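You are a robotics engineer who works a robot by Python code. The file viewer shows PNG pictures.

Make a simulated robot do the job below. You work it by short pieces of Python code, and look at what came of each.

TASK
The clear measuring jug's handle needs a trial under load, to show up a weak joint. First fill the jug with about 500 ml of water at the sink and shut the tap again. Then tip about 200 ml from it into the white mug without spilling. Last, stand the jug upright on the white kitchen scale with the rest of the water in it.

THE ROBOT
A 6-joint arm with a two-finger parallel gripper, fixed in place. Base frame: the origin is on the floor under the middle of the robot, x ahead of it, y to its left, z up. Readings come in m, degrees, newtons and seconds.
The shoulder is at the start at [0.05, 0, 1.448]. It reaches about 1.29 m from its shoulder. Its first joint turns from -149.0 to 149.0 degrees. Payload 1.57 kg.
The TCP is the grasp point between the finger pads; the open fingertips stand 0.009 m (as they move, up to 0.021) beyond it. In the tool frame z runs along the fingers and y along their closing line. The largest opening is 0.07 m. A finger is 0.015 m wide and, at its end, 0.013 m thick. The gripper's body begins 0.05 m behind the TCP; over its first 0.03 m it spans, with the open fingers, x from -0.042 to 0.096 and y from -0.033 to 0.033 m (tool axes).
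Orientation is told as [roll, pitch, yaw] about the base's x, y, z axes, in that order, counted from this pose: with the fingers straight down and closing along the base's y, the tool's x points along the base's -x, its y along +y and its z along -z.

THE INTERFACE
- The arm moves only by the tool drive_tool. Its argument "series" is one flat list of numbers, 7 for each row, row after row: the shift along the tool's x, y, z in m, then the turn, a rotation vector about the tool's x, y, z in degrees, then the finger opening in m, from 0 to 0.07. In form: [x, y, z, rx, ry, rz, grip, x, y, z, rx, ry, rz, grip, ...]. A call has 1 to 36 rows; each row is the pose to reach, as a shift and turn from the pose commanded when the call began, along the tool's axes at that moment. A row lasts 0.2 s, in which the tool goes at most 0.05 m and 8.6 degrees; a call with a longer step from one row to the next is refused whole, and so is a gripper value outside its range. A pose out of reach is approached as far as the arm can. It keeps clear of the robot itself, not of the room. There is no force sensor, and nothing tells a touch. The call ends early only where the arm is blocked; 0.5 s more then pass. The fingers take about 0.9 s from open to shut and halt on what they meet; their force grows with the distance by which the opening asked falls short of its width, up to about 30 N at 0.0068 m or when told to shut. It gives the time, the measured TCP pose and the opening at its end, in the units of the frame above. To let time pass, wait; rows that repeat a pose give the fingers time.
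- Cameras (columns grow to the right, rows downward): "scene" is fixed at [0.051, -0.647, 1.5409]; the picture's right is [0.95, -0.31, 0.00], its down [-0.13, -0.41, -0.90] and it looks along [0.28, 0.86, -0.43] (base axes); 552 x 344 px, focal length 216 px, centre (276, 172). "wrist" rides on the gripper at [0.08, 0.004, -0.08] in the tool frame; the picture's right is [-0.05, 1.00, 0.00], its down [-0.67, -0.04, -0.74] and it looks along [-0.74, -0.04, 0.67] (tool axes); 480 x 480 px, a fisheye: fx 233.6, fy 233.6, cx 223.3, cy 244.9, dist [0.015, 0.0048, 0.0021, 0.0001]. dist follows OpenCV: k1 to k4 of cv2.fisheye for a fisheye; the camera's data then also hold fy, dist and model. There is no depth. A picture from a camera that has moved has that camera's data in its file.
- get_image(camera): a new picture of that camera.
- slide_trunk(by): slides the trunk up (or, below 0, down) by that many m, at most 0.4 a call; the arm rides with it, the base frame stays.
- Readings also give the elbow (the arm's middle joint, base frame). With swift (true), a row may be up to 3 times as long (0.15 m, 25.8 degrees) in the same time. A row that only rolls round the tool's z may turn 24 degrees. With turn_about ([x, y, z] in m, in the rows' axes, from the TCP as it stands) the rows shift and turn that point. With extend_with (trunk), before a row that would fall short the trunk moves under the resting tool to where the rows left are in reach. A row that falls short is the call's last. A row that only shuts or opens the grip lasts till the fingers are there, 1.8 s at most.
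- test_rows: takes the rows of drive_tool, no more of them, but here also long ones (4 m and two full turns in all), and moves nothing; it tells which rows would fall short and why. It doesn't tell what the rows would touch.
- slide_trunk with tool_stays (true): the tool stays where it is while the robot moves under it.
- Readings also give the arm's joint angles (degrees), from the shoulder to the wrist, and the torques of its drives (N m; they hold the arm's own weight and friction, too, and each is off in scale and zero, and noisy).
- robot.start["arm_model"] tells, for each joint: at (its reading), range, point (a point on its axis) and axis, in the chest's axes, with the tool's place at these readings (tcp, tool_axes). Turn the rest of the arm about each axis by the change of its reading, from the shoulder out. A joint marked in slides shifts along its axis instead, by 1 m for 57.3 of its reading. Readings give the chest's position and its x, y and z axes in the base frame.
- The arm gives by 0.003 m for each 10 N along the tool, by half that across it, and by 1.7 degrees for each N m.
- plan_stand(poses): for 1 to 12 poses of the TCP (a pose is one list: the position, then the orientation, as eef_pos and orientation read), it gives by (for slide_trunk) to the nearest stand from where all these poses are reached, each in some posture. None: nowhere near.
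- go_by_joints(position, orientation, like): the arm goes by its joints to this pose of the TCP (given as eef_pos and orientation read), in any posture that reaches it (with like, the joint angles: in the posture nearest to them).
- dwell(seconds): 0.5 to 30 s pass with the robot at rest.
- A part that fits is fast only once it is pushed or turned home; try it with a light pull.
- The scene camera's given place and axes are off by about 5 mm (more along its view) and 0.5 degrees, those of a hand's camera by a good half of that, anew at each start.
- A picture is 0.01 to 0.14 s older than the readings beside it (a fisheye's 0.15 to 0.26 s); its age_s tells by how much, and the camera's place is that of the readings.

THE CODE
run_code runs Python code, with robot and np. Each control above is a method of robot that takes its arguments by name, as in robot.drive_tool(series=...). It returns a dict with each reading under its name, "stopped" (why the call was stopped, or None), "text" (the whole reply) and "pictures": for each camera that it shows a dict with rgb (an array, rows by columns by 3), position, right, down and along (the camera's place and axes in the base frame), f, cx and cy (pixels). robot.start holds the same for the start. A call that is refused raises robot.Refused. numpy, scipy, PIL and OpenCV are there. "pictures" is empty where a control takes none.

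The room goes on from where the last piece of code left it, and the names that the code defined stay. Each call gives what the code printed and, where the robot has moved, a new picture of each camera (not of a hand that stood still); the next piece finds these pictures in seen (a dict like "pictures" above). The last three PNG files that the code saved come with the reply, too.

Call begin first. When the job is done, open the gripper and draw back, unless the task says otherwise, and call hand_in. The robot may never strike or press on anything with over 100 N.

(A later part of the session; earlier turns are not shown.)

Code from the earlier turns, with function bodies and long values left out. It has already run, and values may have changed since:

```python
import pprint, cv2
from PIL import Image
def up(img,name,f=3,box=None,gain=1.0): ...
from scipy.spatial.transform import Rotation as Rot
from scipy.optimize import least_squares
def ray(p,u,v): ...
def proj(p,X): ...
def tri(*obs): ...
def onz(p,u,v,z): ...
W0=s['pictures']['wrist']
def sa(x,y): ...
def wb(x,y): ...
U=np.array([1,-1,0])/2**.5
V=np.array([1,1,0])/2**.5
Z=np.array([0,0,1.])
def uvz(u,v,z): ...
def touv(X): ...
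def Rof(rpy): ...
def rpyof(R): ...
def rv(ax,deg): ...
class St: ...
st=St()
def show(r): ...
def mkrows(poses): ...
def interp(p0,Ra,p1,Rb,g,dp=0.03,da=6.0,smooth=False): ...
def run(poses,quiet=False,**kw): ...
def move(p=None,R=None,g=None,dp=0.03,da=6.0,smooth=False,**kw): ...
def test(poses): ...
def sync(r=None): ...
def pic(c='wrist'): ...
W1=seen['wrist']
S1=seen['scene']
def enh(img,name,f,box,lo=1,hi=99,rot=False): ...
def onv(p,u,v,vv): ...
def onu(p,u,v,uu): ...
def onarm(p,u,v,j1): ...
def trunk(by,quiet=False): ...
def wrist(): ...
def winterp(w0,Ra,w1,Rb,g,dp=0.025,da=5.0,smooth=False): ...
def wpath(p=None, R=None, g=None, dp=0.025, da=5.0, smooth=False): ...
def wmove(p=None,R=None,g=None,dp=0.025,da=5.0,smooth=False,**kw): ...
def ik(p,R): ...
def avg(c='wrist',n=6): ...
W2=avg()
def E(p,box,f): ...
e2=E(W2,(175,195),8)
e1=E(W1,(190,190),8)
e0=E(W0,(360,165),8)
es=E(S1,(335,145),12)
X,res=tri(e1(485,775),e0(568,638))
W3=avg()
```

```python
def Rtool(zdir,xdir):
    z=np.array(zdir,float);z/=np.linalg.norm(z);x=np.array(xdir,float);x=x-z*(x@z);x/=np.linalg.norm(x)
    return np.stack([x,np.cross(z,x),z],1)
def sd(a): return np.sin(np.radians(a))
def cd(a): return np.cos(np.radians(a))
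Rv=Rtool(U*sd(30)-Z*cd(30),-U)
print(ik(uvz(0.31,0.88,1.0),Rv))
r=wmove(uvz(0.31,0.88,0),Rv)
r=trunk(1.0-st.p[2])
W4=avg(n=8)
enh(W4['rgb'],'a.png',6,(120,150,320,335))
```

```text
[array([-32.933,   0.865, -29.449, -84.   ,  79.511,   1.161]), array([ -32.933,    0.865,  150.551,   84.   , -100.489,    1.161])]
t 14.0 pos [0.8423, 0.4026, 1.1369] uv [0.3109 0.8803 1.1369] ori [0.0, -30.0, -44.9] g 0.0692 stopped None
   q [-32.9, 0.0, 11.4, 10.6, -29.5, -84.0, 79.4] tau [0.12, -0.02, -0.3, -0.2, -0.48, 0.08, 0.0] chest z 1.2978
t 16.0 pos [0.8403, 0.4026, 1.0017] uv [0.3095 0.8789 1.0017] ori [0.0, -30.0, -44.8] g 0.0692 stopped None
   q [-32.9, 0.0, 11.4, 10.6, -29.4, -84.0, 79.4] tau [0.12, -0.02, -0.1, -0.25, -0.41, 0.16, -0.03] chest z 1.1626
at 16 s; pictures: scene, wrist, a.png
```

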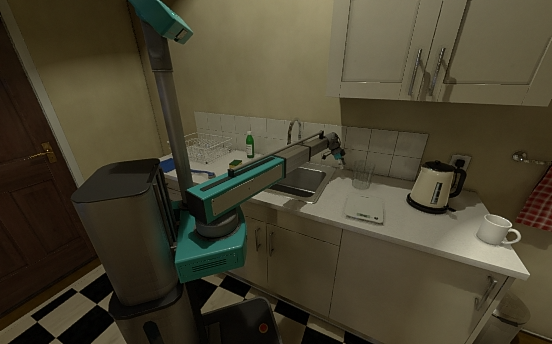

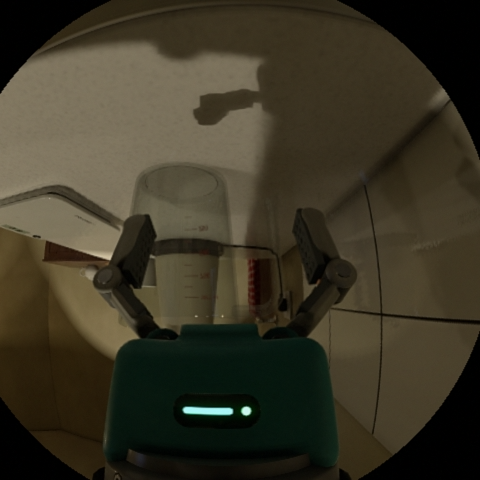

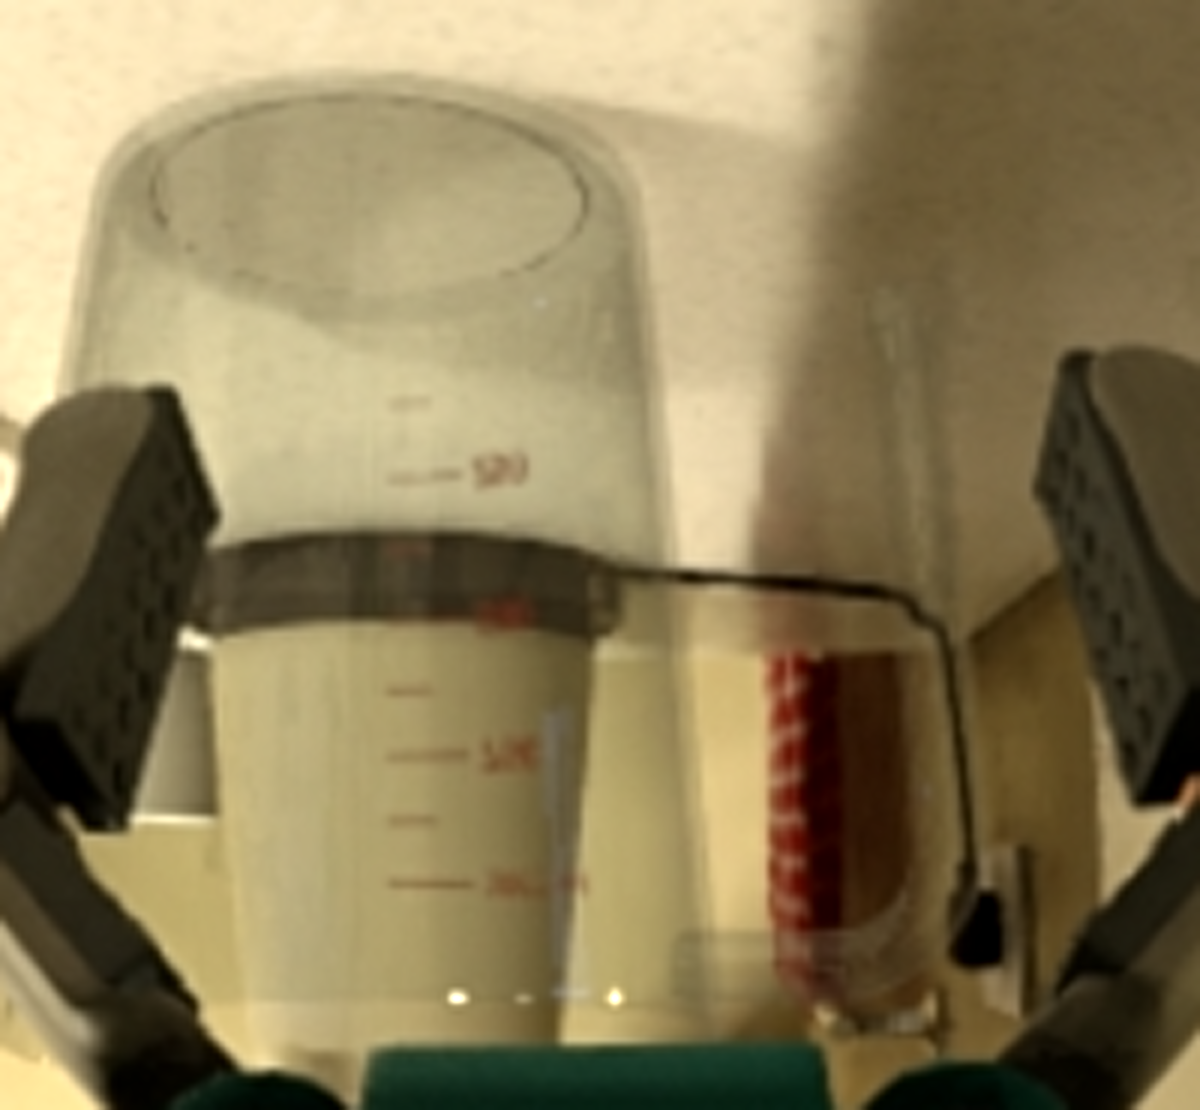

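```python
e3=E(W3,(140,160),6);e4=E(W4,(120,150),6)
ring={'2':[e2(*a) for a in [(274,255),(662,245),(470,394),(410,122),(540,120),(330,355),(600,350)]],
'3':[e3(*a) for a in [(272,255),(594,265),(430,139),(390,381),(490,381),(310,170),(555,180)]],
'4':[e4(*a) for a in [(152,190),(588,200),(370,96),(230,115),(510,120),(530,265)]],
'1':[e1(*a) for a in [(275,280),(330,210),(470,205),(530,290),(340,370),(450,372)]]}
def f(x):
    return [np.linalg.norm(touv(onz(*o,x[2]))[:2]-x[:2])-x[3] for k in ring for o in ring[k]]
o=least_squares(f,[0.43,0.818,0.92,0.035]);print(o.x,o.fun*1000)
JC=o.x.copy()
def rect(p,O,ax,ay,xr,yr,res=0.0002):
    xs=np.arange(xr[0],xr[1],res);ys=np.arange(yr[1],yr[0],-res)
    G=O+xs[None,:,None]*ax+ys[:,None,None]*ay
    m=proj(p,G.reshape(-1,3)).reshape(len(ys),len(xs),2).astype(np.float32)
    return cv2.remap(p['rgb'].astype(np.float32),m[...,0],m[...,1],cv2.INTER_CUBIC)
def saverect(im,name,xr,yr,res=0.0002,step=0.01,hp=0,lo=1,hi=99):
    if hp:
        g=np.log(np.maximum(im,3)); im=g-cv2.GaussianBlur(g,(0,0),hp)*0.85
    a,b=np.percentile(im,[lo,hi]); im=np.ascontiguousarray(np.clip((im-a)/(b-a)*255,0,255).astype(np.uint8))
    for x in np.arange(np.ceil(xr[0]/step-1e-6)*step,xr[1],step):
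        c=int(round((x-xr[0])/res)); cv2.putText(im,'%d'%round(x*1000),(c-12,12),0,0.4,(0,0,255),1)
        for y in np.arange(np.ceil(yr[0]/step-1e-6)*step,yr[1],step):
            cv2.circle(im,(c,int(round((yr[1]-y)/res))),1,(0,0,255),-1)
    for y in np.arange(np.ceil(yr[0]/step-1e-6)*step,yr[1],step):
        cv2.putText(im,'%d'%round(y*1000),(0,int(round((yr[1]-y)/res))+4),0,0.4,(0,0,255),1)
    Image.fromarray(im).save(name)
hd=V*cd(13)-U*sd(13)
xr=(-0.08,0.13);yr=(0.90,1.08)
saverect(rect(W4,uvz(JC[0],JC[1],0),hd,Z,xr,yr),'a.png',xr,yr,hp=25)
saverect(rect(W3,uvz(JC[0],JC[1],0),hd,Z,xr,yr),'b.png',xr,yr,hp=25)
```

```text
[0.43   0.8306 0.9103 0.0406] [ 3.6635 -3.6369 -0.7812  1.6055  0.0269  2.1792 -4.2393 -3.2274  4.2725  0.2635 -1.875   1.2486 -0.0036  4.1317  0.9489 -1.28   -2.9569 -1.319
 -2.0874  0.5259 -4.7829 -0.3956  4.42    5.5177 -3.6471  1.4287]
at 16 s; pictures: a.png, b.png
```

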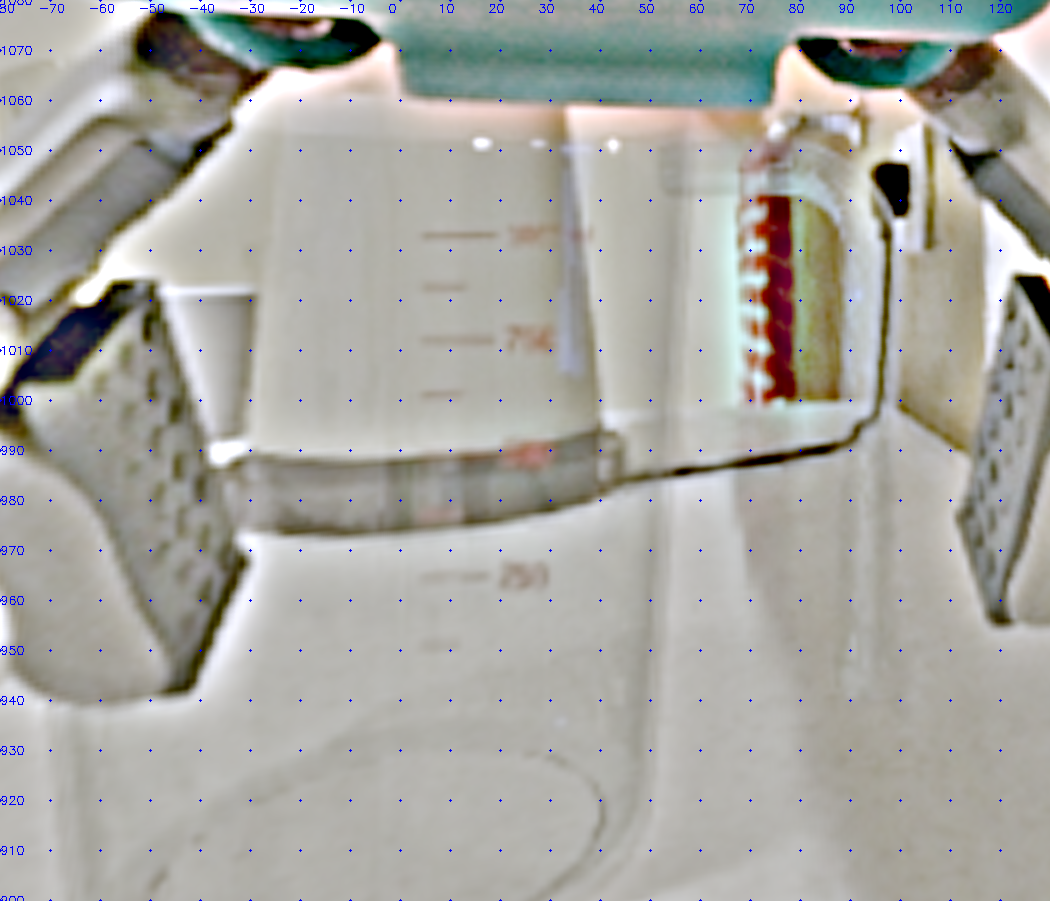

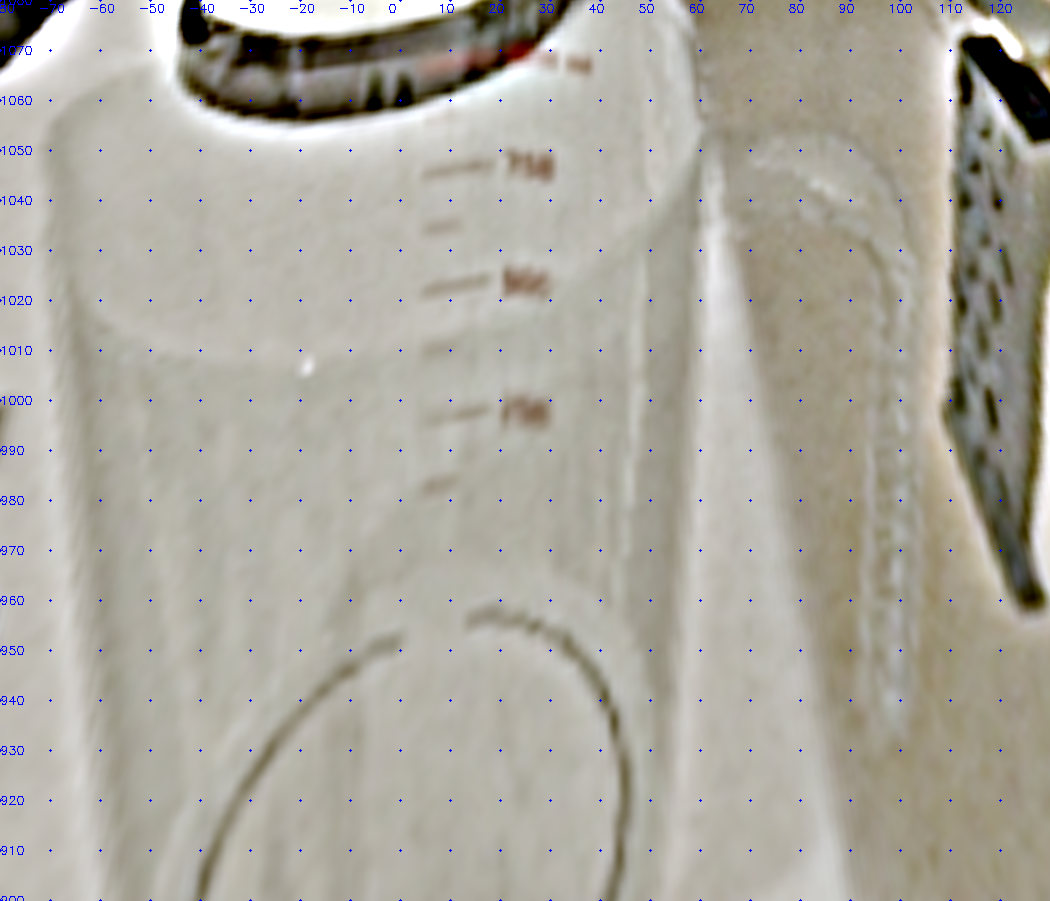

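```python
et=E(W1,(340,220),7);ets=E(S1,(235,110),10)
def T(n,*o):
    X,res=tri(*o);print(n,touv(X),res*1000);return X
T('outlet',et(672,362),ets(540,350))
T('tap base',et(240,262),ets(635,545))
T('lever top',et(240,525),ets(730,360))
T('lever hub',et(207,340),ets(715,490))
T('arc top',et(620,900),ets(600,108))
T('drain',(W1,375,174),(W2,411,162))
T('kettle knob',sa(868,246),(W1,72,290))
print('kettle',[touv(onz(*sa(*a),0.92)) for a in [(747,400),(830,450),(915,432),(940,442)]])
print('mug',[touv(onz(*sa(*a),1.0)) for a in [(1057,467),(1170,498)]],[touv(onz(*wb(*a),1.0)) for a in [(451,700),(524,700),(487,722),(487,683)]])
print('sink',[touv(onz(*ets(*a),0.912)) for a in [(85,700),(345,520),(912,630),(740,870)]])
print('scale',[touv(onz(W1,*a,0.928)) for a in [(158,85),(257,77),(262,183),(181,190)]])
```

```text
outlet [-0.0227  0.7731  1.1228] [3.7594 3.7594]
tap base [-0.0322  0.9795  0.9106] [5.4217 5.4217]
lever top [0.0413 0.9601 1.0665] [0.21 0.21]
lever hub [0.0423 0.9348 0.9845] [5.7887 5.7887]
arc top [-0.0386  0.9069  1.2555] [12.1261 12.1261]
drain [-0.071   0.7915  0.698 ] [2.0463 2.0463]
kettle knob [0.7376 0.7298 1.162 ] [1.5273 1.5273]
kettle [array([0.6722, 0.7588, 0.92  ]), array([0.7577, 0.6771, 0.92  ]), array([0.8568, 0.7696, 0.92  ]), array([0.8801, 0.7574, 0.92  ])]
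mug [array([0.9276, 0.6059, 1.    ]), array([1.0096, 0.5922, 1.    ])] [array([0.9865, 0.5546, 1.    ]), array([0.9326, 0.6123, 1.    ]), array([0.9965, 0.6103, 1.    ]), array([0.9337, 0.5642, 1.    ])]
sink [array([-0.2443,  0.5734,  0.912 ]), array([-0.2395,  0.9111,  0.912 ]), array([0.1978, 0.9132, 0.912 ]), array([0.1949, 0.5666, 0.912 ])]
scale [array([0.558 , 0.4744, 0.928 ]), array([0.3937, 0.4734, 0.928 ]), array([0.3785, 0.6896, 0.928 ]), array([0.5511, 0.6986, 0.928 ])]
at 16 s; pictures: none, as the robot has not moved
```

```python
r=trunk(0.11)
r=wmove(uvz(0.27,0.64,0),Rof([0,0,0]))
r=wmove(uvz(0.12,0.66,0),Rof([0,0,55]))
W5=avg()
enh(W5['rgb'],'a.png',2.5,(0,0,480,480))
```

```text
t 17.9 pos [0.8417, 0.4021, 1.1118] uv [0.3108 0.8795 1.1118] ori [-0.1, -30.0, -44.8] g 0.0692 stopped None
   q [-32.8, 0.0, 11.4, 10.6, -29.4, -84.0, 79.4] tau [0.03, 0.02, -0.42, -0.38, -0.5, 0.14, 0.0] chest z 1.2716
t 20.5 pos [0.6442, 0.2607, 1.0851] uv [0.2712 0.6399 1.0851] ori [0.2, 0.1, 0.0] g 0.0692 stopped None
   q [-23.6, 0.0, 5.2, 4.4, 0.3, -89.9, 23.6] tau [0.22, 0.0, -0.11, -0.01, 0.02, -0.14, 0.03] chest z 1.2712
t 23.3 pos [0.5506, 0.3814, 1.0861] uv [0.1196 0.659  1.0861] ori [0.0, 0.2, 54.8] g 0.0692 stopped None
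   q [-37.4, 0.0, 4.6, 3.9, -0.2, -90.1, -17.5] tau [0.24, -0.03, -0.1, -0.14, 0.06, 0.0, 0.05] chest z 1.2712
at 23 s; pictures: scene, wrist, a.png
```

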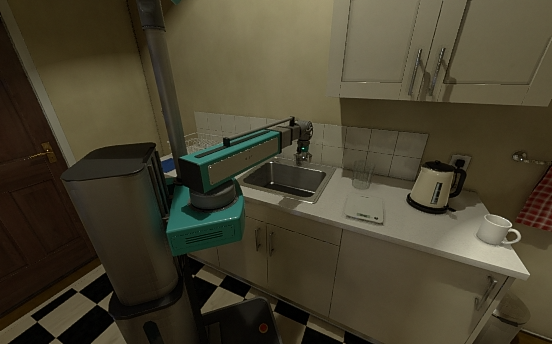

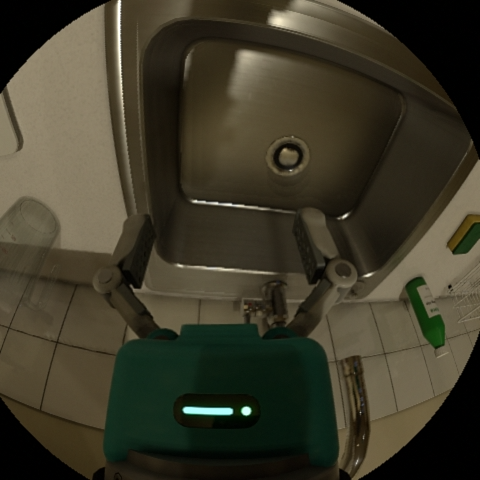

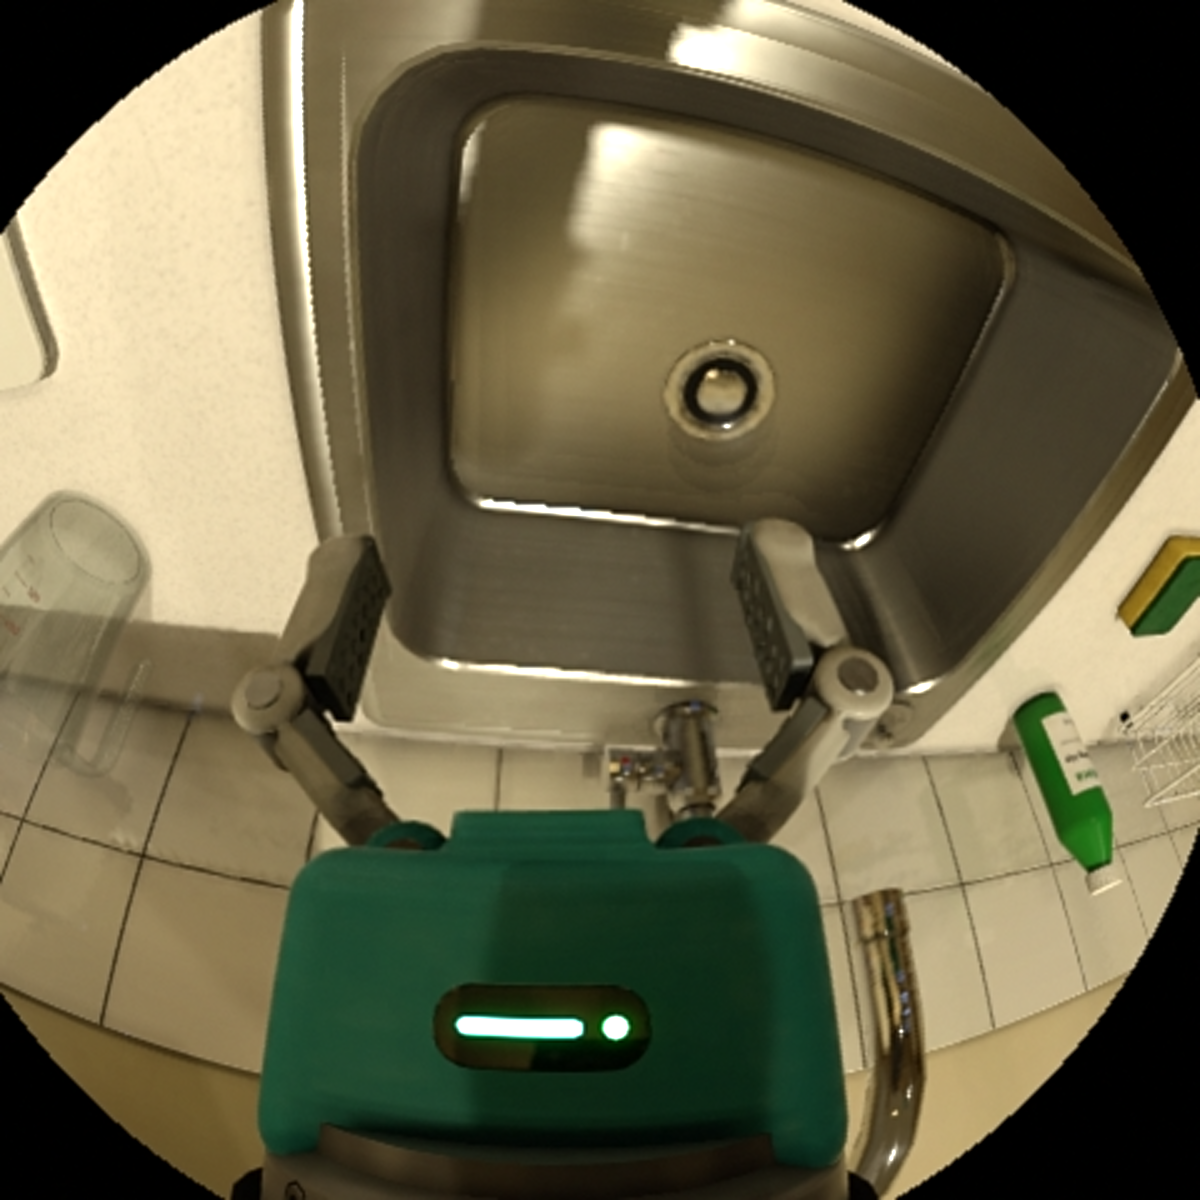

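```python
def Rdir(az,tilt):
    # az: heading in base deg that camera looks toward; tilt: fingers tilt forward from vertical
    h=np.array([cd(az),sd(az),0]); return Rtool(h*sd(tilt)-Z*cd(tilt),-h*cd(tilt)-Z*sd(tilt))
Rv=Rdir(60,35)
r=wmove(uvz(0.11,0.78,0),Rv)
r=trunk(1.04-st.p[2])
r=wmove(uvz(0.10,0.88,0),Rv)
W6=avg()
enh(W6['rgb'],'a.png',5,(130,150,350,345))
```

```text
t 25.3 pos [0.6288, 0.4716, 1.1186] uv [0.1112 0.7781 1.1186] ori [-0.2, -35.0, 60.1] g 0.0692 stopped None
   q [-35.9, 0.0, 5.2, 4.5, 15.7, -58.4, -28.5] tau [-0.27, 0.01, 0.22, 0.18, 0.16, 0.89, -0.03] chest z 1.2712
t 26.7 pos [0.6274, 0.474, 1.0403] uv [0.1085 0.7788 1.0403] ori [-0.1, -34.9, 59.8] g 0.0692 stopped None
   q [-36.0, 0.0, 5.2, 4.5, 15.8, -58.3, -28.5] tau [0.07, 0.01, 0.29, 0.31, 0.19, 0.69, 0.0] chest z 1.1935
t 28.2 pos [0.6925, 0.551, 1.0409] uv [0.1001 0.8793 1.0409] ori [-0.1, -34.8, 60.0] g 0.0692 stopped None
   q [-37.9, 0.0, 8.0, 7.3, 14.5, -58.0, -26.1] tau [0.26, 0.01, 0.06, 0.04, 0.25, 0.92, -0.01] chest z 1.1935
at 28 s; pictures: scene, wrist, a.png
```

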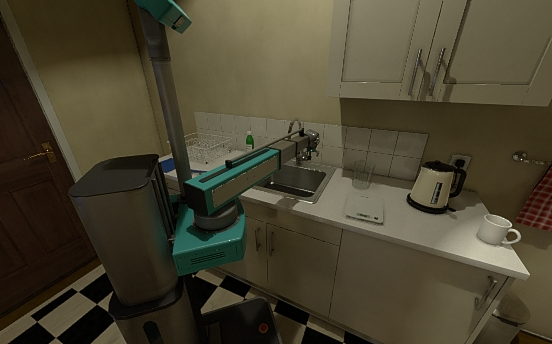

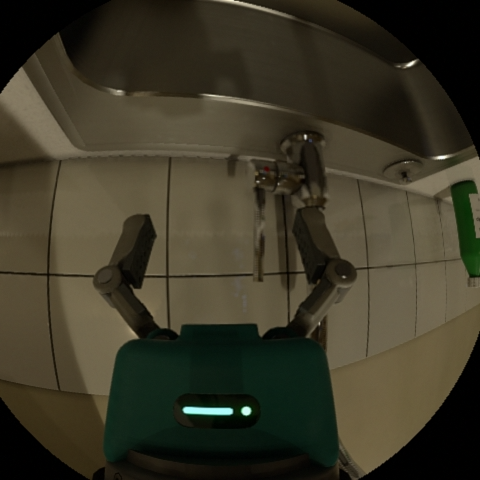

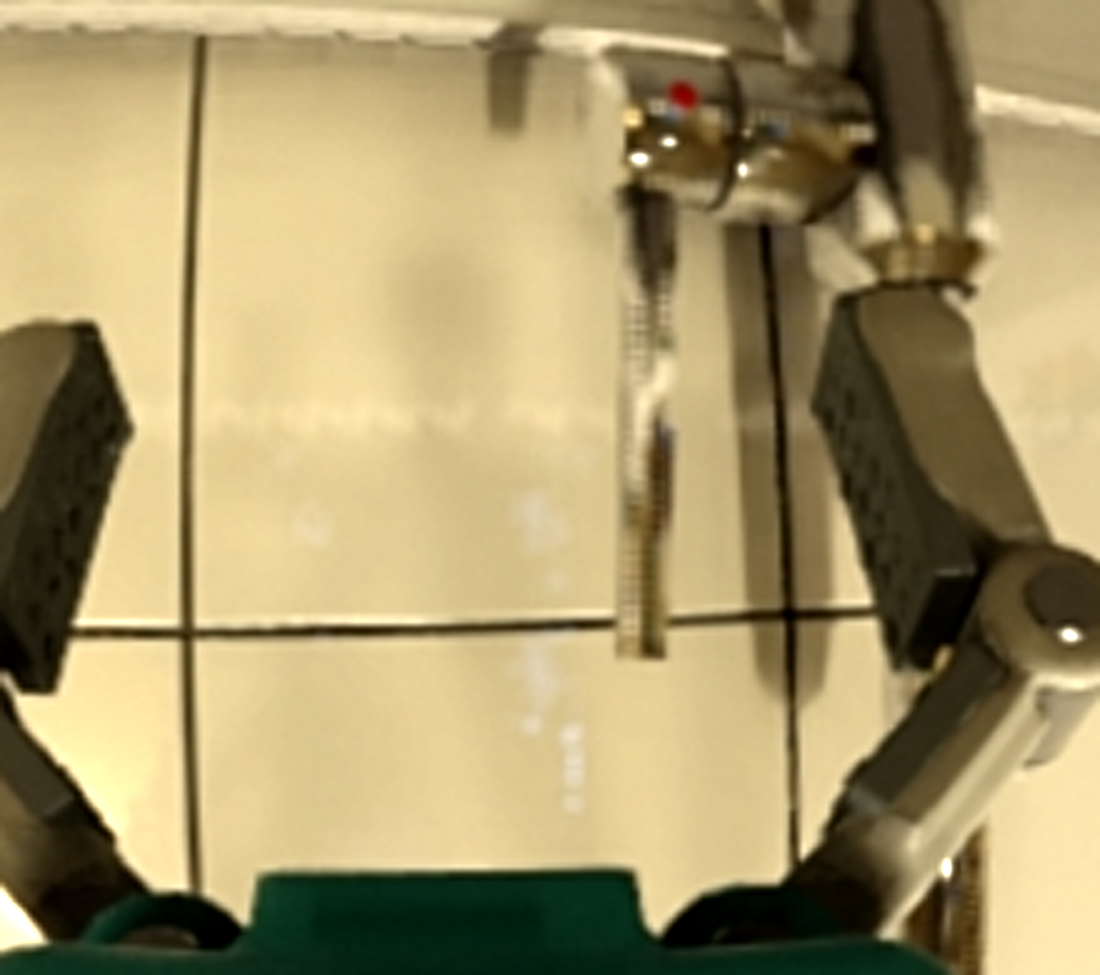

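```python
Rv=Rdir(120,35)
print(ik(uvz(0.13,0.92,1.04),Rv))
r=wmove(uvz(0.13,0.92,0),Rv)
W7=avg()
enh(W7['rgb'],'a.png',5,(130,130,350,345))
```

```text
[array([-32.073,   0.88 ,  34.982, -88.811, -88.302,   1.192]), array([ -32.073,    0.88 , -145.018,   88.811,   91.698,    1.192])]
t 31.1 pos [0.7421, 0.5567, 1.041] uv [0.1311 0.9184 1.041 ] ori [-0.3, -34.8, 120.3] g 0.0692 stopped None
   q [-32.0, 0.0, 11.7, 11.1, 34.9, -88.7, -88.6] tau [-0.53, -0.01, -0.21, -0.08, 0.47, -0.09, -0.02] chest z 1.1933
at 31 s; pictures: scene, wrist, a.png
```

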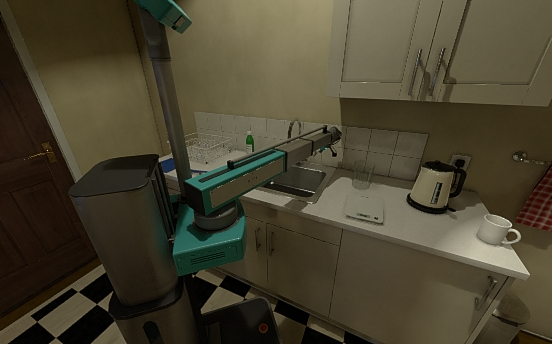

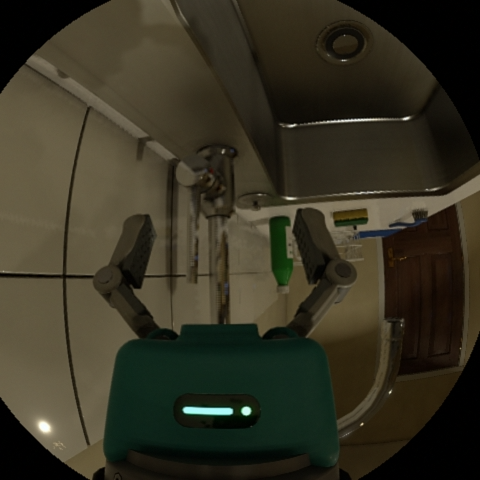

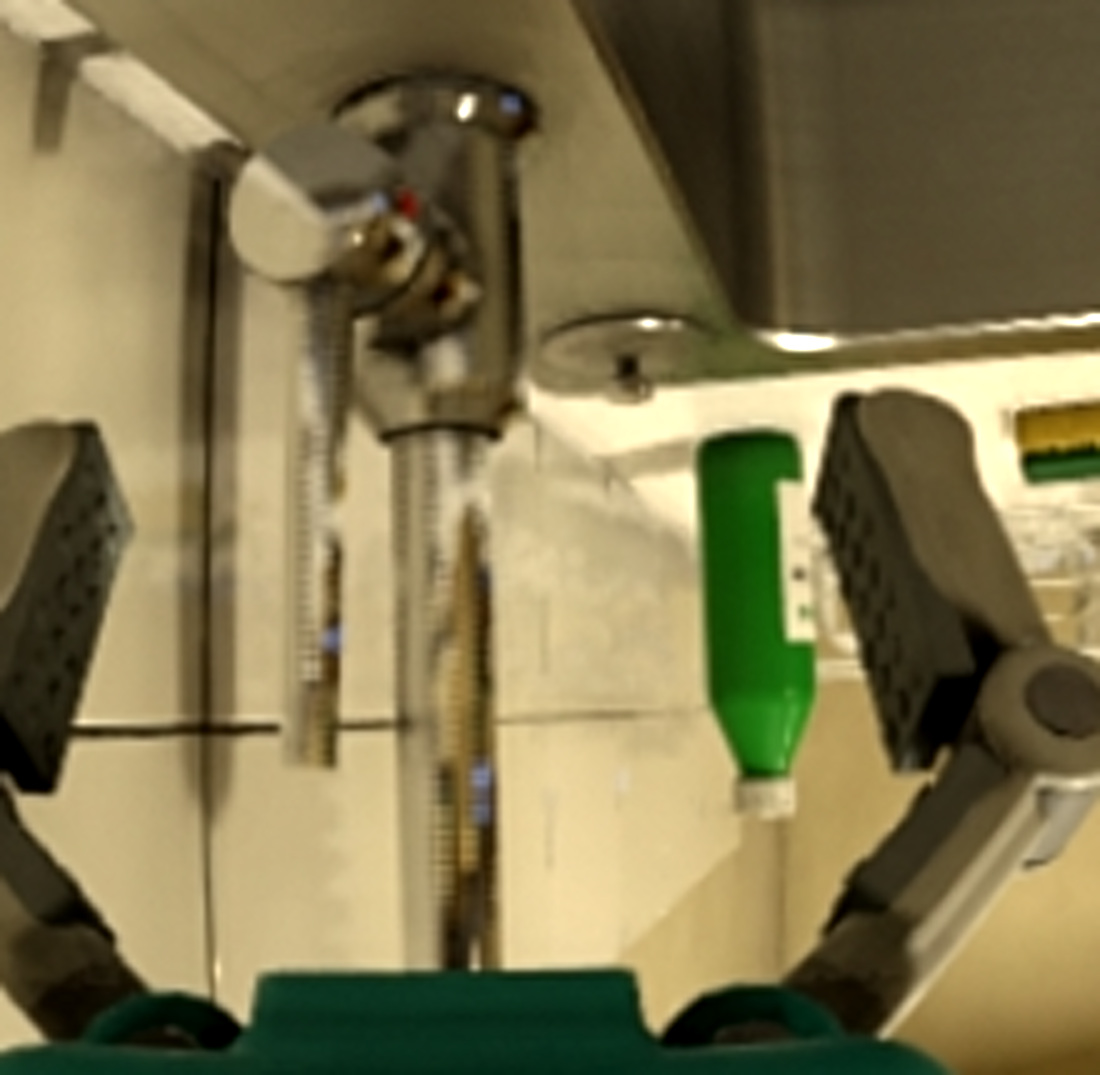

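```python
e5=E(W5,(0,0),2.5);e6=E(W6,(130,150),5);e7=E(W7,(130,130),5)
T('lever top',e6(640,657),e7(309,766))
T('lever root',e6(648,200),e7(327,290))
T('red',e6(683,96),e7(406,204),e5(627,760))
T('outlet',e5(877,893),(W7,395,319),et(672,362))
T('drain',e5(720,389),(W7,345,42),(W2,411,162),(W1,375,174))
T('tile a',e6(188,632),(W7,65,276),et(25,625))
T('tile b',e6(790,613),e7(208,727),et(303,590))
Ws=[W0,W1,W2,W3,W4,W5,W6,W7]
xr=(-0.3,0.75);yr=(0.88,1.25)
for k in (0,1):
    im=np.concatenate([rect(w,V*1.035,U,Z,xr,yr,0.001) for w in Ws[4*k:4*k+4]],0)
    Image.fromarray(np.clip(im*1.7,0,255).astype(np.uint8)).save('ab'[k]+'.png')
```

```text
lever top [0.047  0.9766 1.0679] [0.3126 0.3126]
lever root [0.0413 0.9751 0.9775] [0.8172 0.8172]
red [0.0354 0.9616 0.9602] [2.1505 2.4692 2.8659]
outlet [-0.0188  0.772   1.1232] [3.2363 2.5154 4.8431]
drain [-0.0166  0.7632  0.7464] [ 2.952  17.9553  7.1695 12.0517]
tile a [0.1271 1.0361 1.0631] [ 4.4929  8.2451 12.0345]
tile b [-0.0293  1.0409  1.0627] [ 8.9159  1.7338 10.1155]
at 31 s; pictures: a.png, b.png
```

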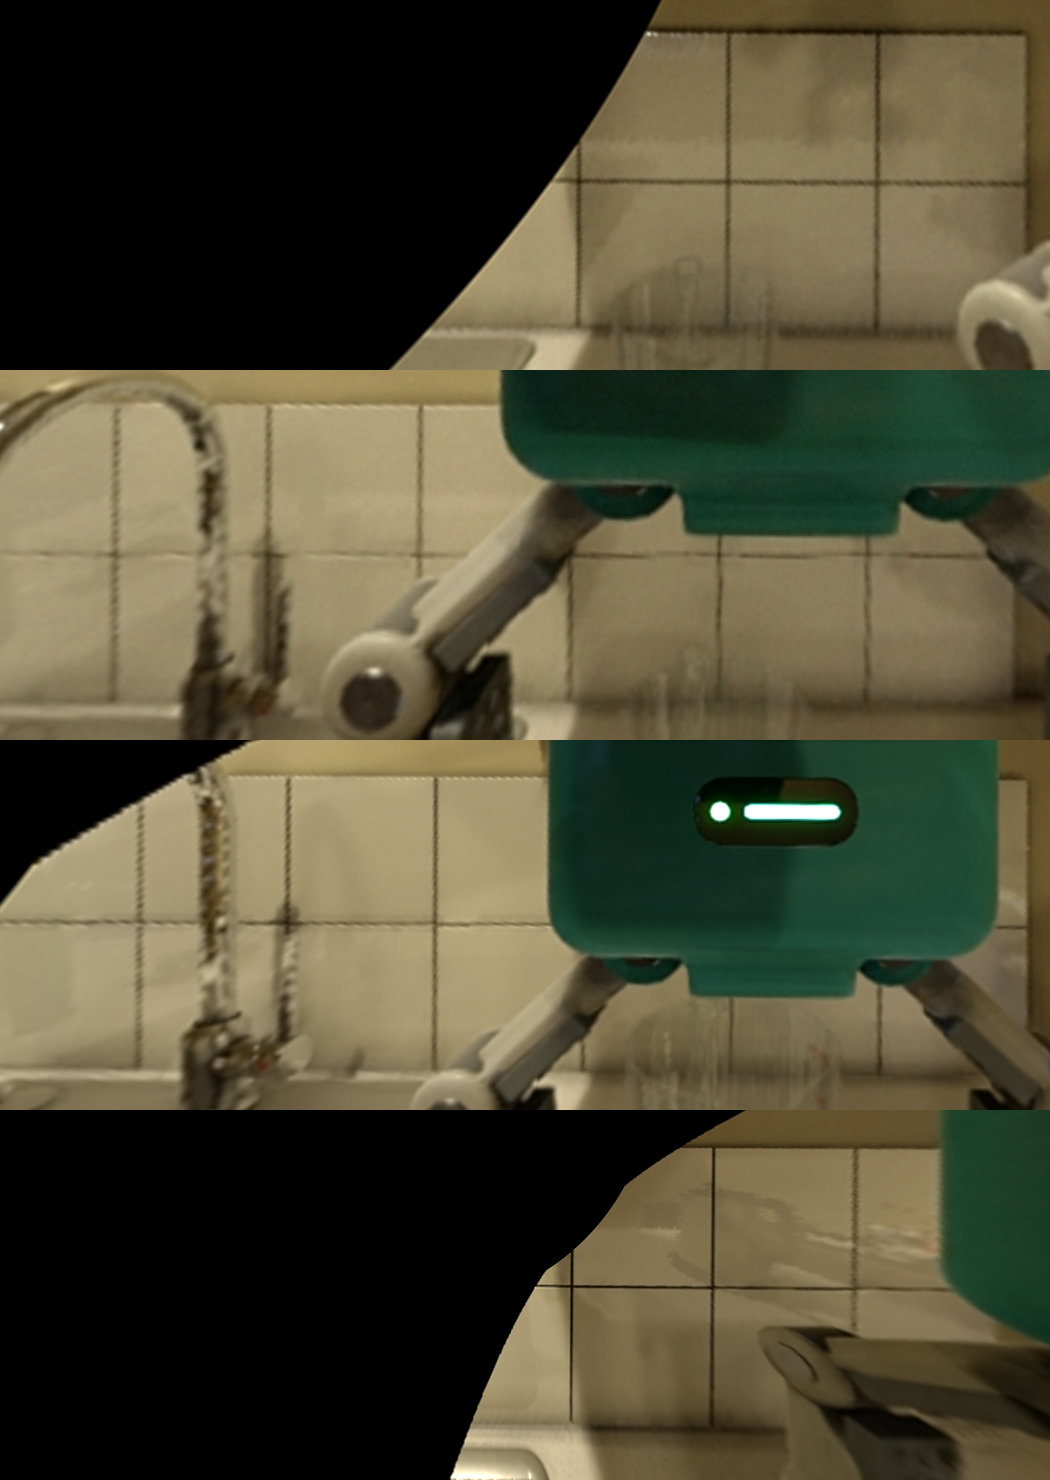

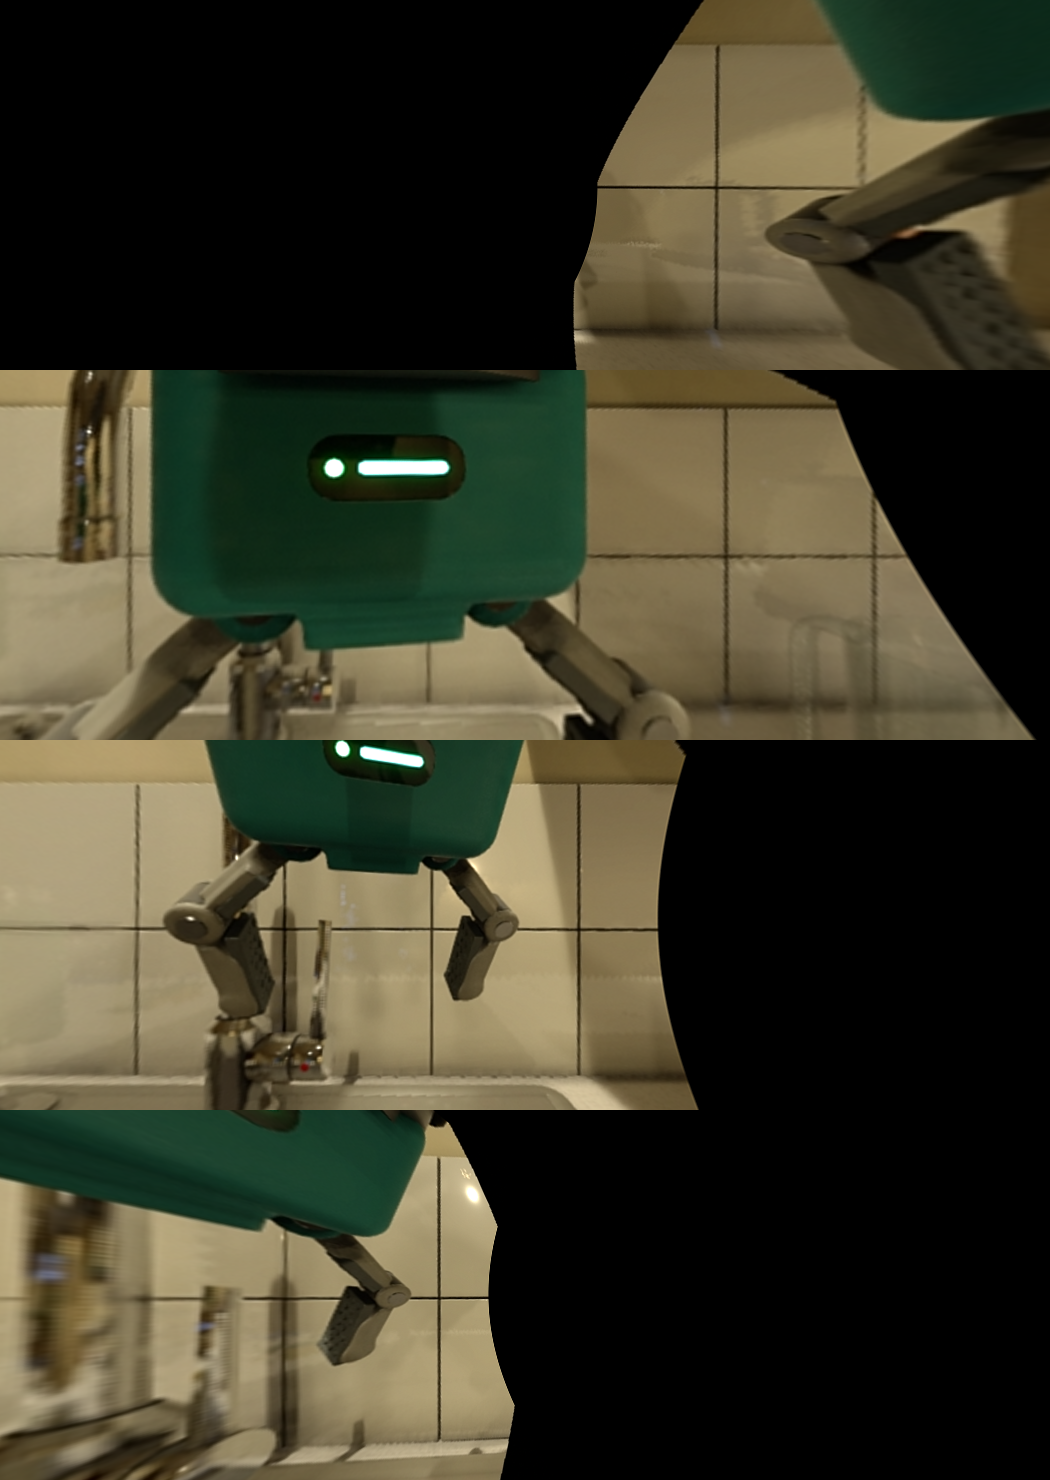

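```python
def cross(w,u0,z0,h=0.02):
    res=0.0005
    im=rect(w,V*1.035,U,Z,(u0-h,u0+h),(z0-h,z0+h),res).mean(2)
    out=[]
    for pr in (np.median(im,0),np.median(im,1)):
        from scipy.ndimage import gaussian_filter1d as g1
        d=g1(pr,2)-g1(pr,10); i=np.argmin(d[8:-8])+8
        out.append(i+0.5*(d[i-1]-d[i+1])/(d[i-1]-2*d[i]+d[i+1]))
    X=uvz(u0-h+out[0]*res,1.035,z0+h-out[1]*res)
    return proj(w,X)[0],touv(X)
picks={0:[(579,182),(728,183),(877,183)],2:[(139,922-740),(436,925-740)],3:[(572,1286-1110),(712,1287-1110),(855,1289-1110)],4:[(717,187)],5:[(129,555-370),(726,556-370),(874,556-370)],6:[(137,928-740),(285,929-740),(432,929-740),(579,930-740)],7:[(285,1298-1110),(439,1297-1110)]}
obs=[]
for k,l in picks.items():
    for x,y in l:
        px,X=cross(Ws[k],-0.3+x/1000,1.25-y/1000)
        i=int(round((X[0]-0.13)/0.149)); print(k,i,px,X)
        obs.append((Ws[k],('tile',i),px))
for n,l in {'ltop':[e6(640,657),e7(309,766)],'red':[e6(683,96),e7(406,204),e5(627,760)],'outlet':[e5(877,893),(W7,395,319)],'drain':[e5(720,389),(W7,345,42),(W2,411,162)]}.items():
    for p,a,b in l: obs.append((p,n,np.array([a,b])))
def corr(p,c):
    M=np.stack([p['right'],p['down'],p['along']],1); q=dict(p)
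    q['position']=p['position']+M@c[:3]; M2=M@Rot.from_rotvec(c[3:6]).as_matrix()
    q['right'],q['down'],q['along']=M2.T
    return q
names=['ltop','red','outlet','drain']
x0=np.r_[np.zeros(6),0.13,1.035,1.063,0.149,0, 0.047,0.9766,1.068, 0.035,0.96,0.96, -0.02,0.77,1.12, -0.02,0.76,0.74, 0.43,0.83,0.912,0.04]
def f(x):
    c=x[:6];r=list(c[:3]/0.003)+list(c[3:]/0.005)
    for p,n,px in obs:
        if isinstance(n,tuple): X=uvz(x[6]+n[1]*x[9],x[7]+n[1]*x[10],x[8])
        else: j=11+3*names.index(n); X=uvz(*x[j:j+3])
        r+=list((proj(corr(p,c),X)[0]-px)/0.7)
    for k in '234':
        for p,a,b in ring[k]:
            q=corr(p,c); r.append((np.linalg.norm(touv(onz(q,a,b,x[25]))[:2]-x[23:25])-x[26])/0.0015)
    return np.array(r)
o=least_squares(f,x0,loss='soft_l1',x_scale=0.01);print(o.x[:3]*1000,np.degrees(o.x[3:6]));print(o.x[6:]);print(np.round(o.fun,1))
```

```text
0 1 [472.454  247.6884] [0.2784 1.035  1.0696]
0 2 [432.7785 272.5686] [0.4277 1.035  1.0685]
0 3 [391.2296 295.2755] [0.5769 1.035  1.0675]
2 -2 [451.9545 320.0073] [-0.1607  1.035   1.0687]
2 0 [369.7783 340.6792] [0.1345 1.035  1.0667]
3 1 [450.9189 176.9764] [0.2714 1.035  1.074 ]
3 2 [382.888  281.1042] [0.4121 1.035  1.0727]
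3 3 [340.7936 328.8723] [0.5539 1.035  1.0718]
4 2 [380.9711 314.1055] [0.4162 1.035  1.0628]
5 -2 [335.6211 361.0512] [-0.1705  1.035   1.0653]
5 2 [ 56.6234 341.9339] [0.4258 1.035  1.064 ]
5 3 [  8.6342 327.5685] [0.5736 1.035  1.064 ]
6 -2 [367.5565 267.5819] [-0.1634  1.035   1.0617]
6 -1 [287.4166 272.6715] [-0.016   1.035   1.0614]
6 0 [166.9783 276.268 ] [0.1313 1.035  1.0614]
6 1 [ 47.6788 274.237 ] [0.2783 1.035  1.0608]
7 -1 [170.7205 275.5353] [-0.0161  1.035   1.0619]
7 0 [ 64.0146 276.2273] [0.1386 1.035  1.0625]
[0.0746 1.4323 4.19  ] [-0.4292 -0.0378 -0.3117]
[ 0.1303  1.0427  1.0651  0.1492  0.0009  0.0481  0.9754  1.0701  0.0401  0.9592  0.9665 -0.016   0.7749  1.1208 -0.0143  0.7696  0.7485  0.4336
  0.8318  0.9143  0.0401]
[ 0.   0.5  1.4 -1.5 -0.1 -1.1  0.   0.1  0.5 -0.2  1.  -0.5  0.6 -1.   0.5 -0.6 -0.8  0.1 -0.4  0.6  0.2  0.   3.5 -0.8 -3.  -0.  -1.  -1.  -0.5
 -1.1  1.1  1.1  0.6  1.1  0.2  0.6  0.4  0.6 -6.2 -0.2 -0.2 -0.2  0.   0.7 -0.  -0.7  0.4 -0.8 -0.3  1.8 -4.7 -0.5 -0.  -0.1 -0.   0.1 -2.8 -0.1
 -0.4 10.6 -0.  -2.4  0.4 -0.6  0.4 -0.2 -0.   0.6 -0.8 -1.1  1.8  0.5 -1.1  0.2  0.9  2.2  1.7 -1.7 -1.   0.4 -1.1 -0.6]
at 31 s; pictures: none, as the robot has not moved
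```

```python
def look(n=6,c='wrist',dw=0.6):
    if dw: st.last=robot.dwell(seconds=dw)
    p=avg(c,n); p['tcp']=np.array(st.last['eef_pos']); p['R']=Rof(st.last['orientation']); p['cmd']=(st.p.copy(),st.R.copy())
    return p
W7b=look(); show(st.last)
print(W7['position'],W7b['position'],W7['along'],W7b['along'])
for u0 in (-0.016,0.138): print(cross(W7,u0,1.062),cross(W7b,u0,1.062))
print(W7b['R'].T@(W7b['position']-W7b['tcp']), W7b['R'].T@np.stack([W7b['right'],W7b['down'],W7b['along']],1))
print(touv(st.p))
```

```text
t 31.7 pos [0.7418, 0.5569, 1.0409] uv [0.1307 0.9183 1.0409] ori [-0.2, -34.9, 120.1] g 0.0692 stopped None
   q [-32.0, 0.0, 11.7, 11.1, 34.8, -88.7, -88.5] tau [-0.2, -0.04, -0.23, -0.05, 0.53, 0.08, 0.04] chest z 1.1933
[0.7952 0.4576 1.0602] [0.7933 0.4588 1.0603] [-0.4612  0.879  -0.1215] [-0.4621  0.8782 -0.1229]
(array([170.7205, 275.5353]), array([-0.0161,  1.035 ,  1.0619])) (array([165.2388, 275.6559]), array([-0.0064,  1.035 ,  1.0615]))
(array([ 64.0153, 276.2208]), array([0.1386, 1.035 , 1.0625])) (array([ 61.266 , 276.3008]), array([0.1383, 1.035 , 1.0622]))
[ 0.0797  0.0044 -0.0793] [[-0.0515 -0.6673 -0.7429]
 [ 0.9987 -0.0344 -0.0383]
 [-0.0001 -0.7439  0.6682]]
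[0.13   0.92   1.0411]
at 32 s; pictures: scene, wrist
```

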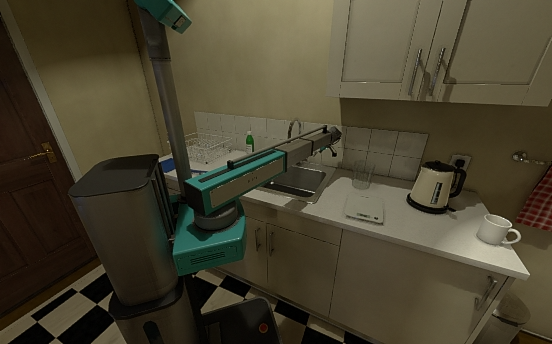

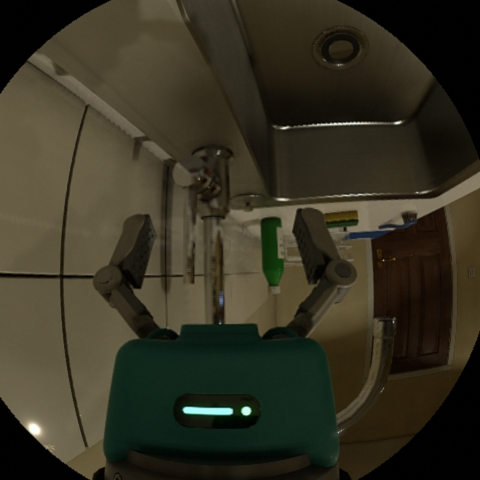

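```python
r=wmove(uvz(0.10,0.88,0),Rdir(60,35),smooth=True); W6b=look()
r=wmove(uvz(0.12,0.68,0),Rdir(55,20),smooth=True); W5b=look()
enh(W7b['rgb'],'a.png',2.5,(0,0,480,480));enh(W6b['rgb'],'b.png',2.5,(0,0,480,480));enh(W5b['rgb'],'c.png',2.5,(0,0,480,480))
```

```text
t 35.5 pos [0.6917, 0.5517, 1.0403] uv [0.099  0.8792 1.0403] ori [0.0, -34.8, 60.2] g 0.0692 stopped None
   q [-37.9, 0.0, 7.9, 7.3, 14.7, -58.1, -26.5] tau [-0.25, 0.01, 0.39, 0.37, 0.16, 0.89, 0.02] chest z 1.1933
t 38.7 pos [0.5649, 0.3948, 1.0189] uv [0.1203 0.6786 1.0189] ori [0.1, -19.9, 54.7] g 0.0692 stopped None
   q [-35.6, 0.0, 3.4, 2.8, 6.9, -71.3, -20.3] tau [-0.37, -0.01, 0.01, 0.13, 0.05, 0.36, 0.05] chest z 1.1935
at 39 s; pictures: scene, wrist, a.png, b.png, c.png
```

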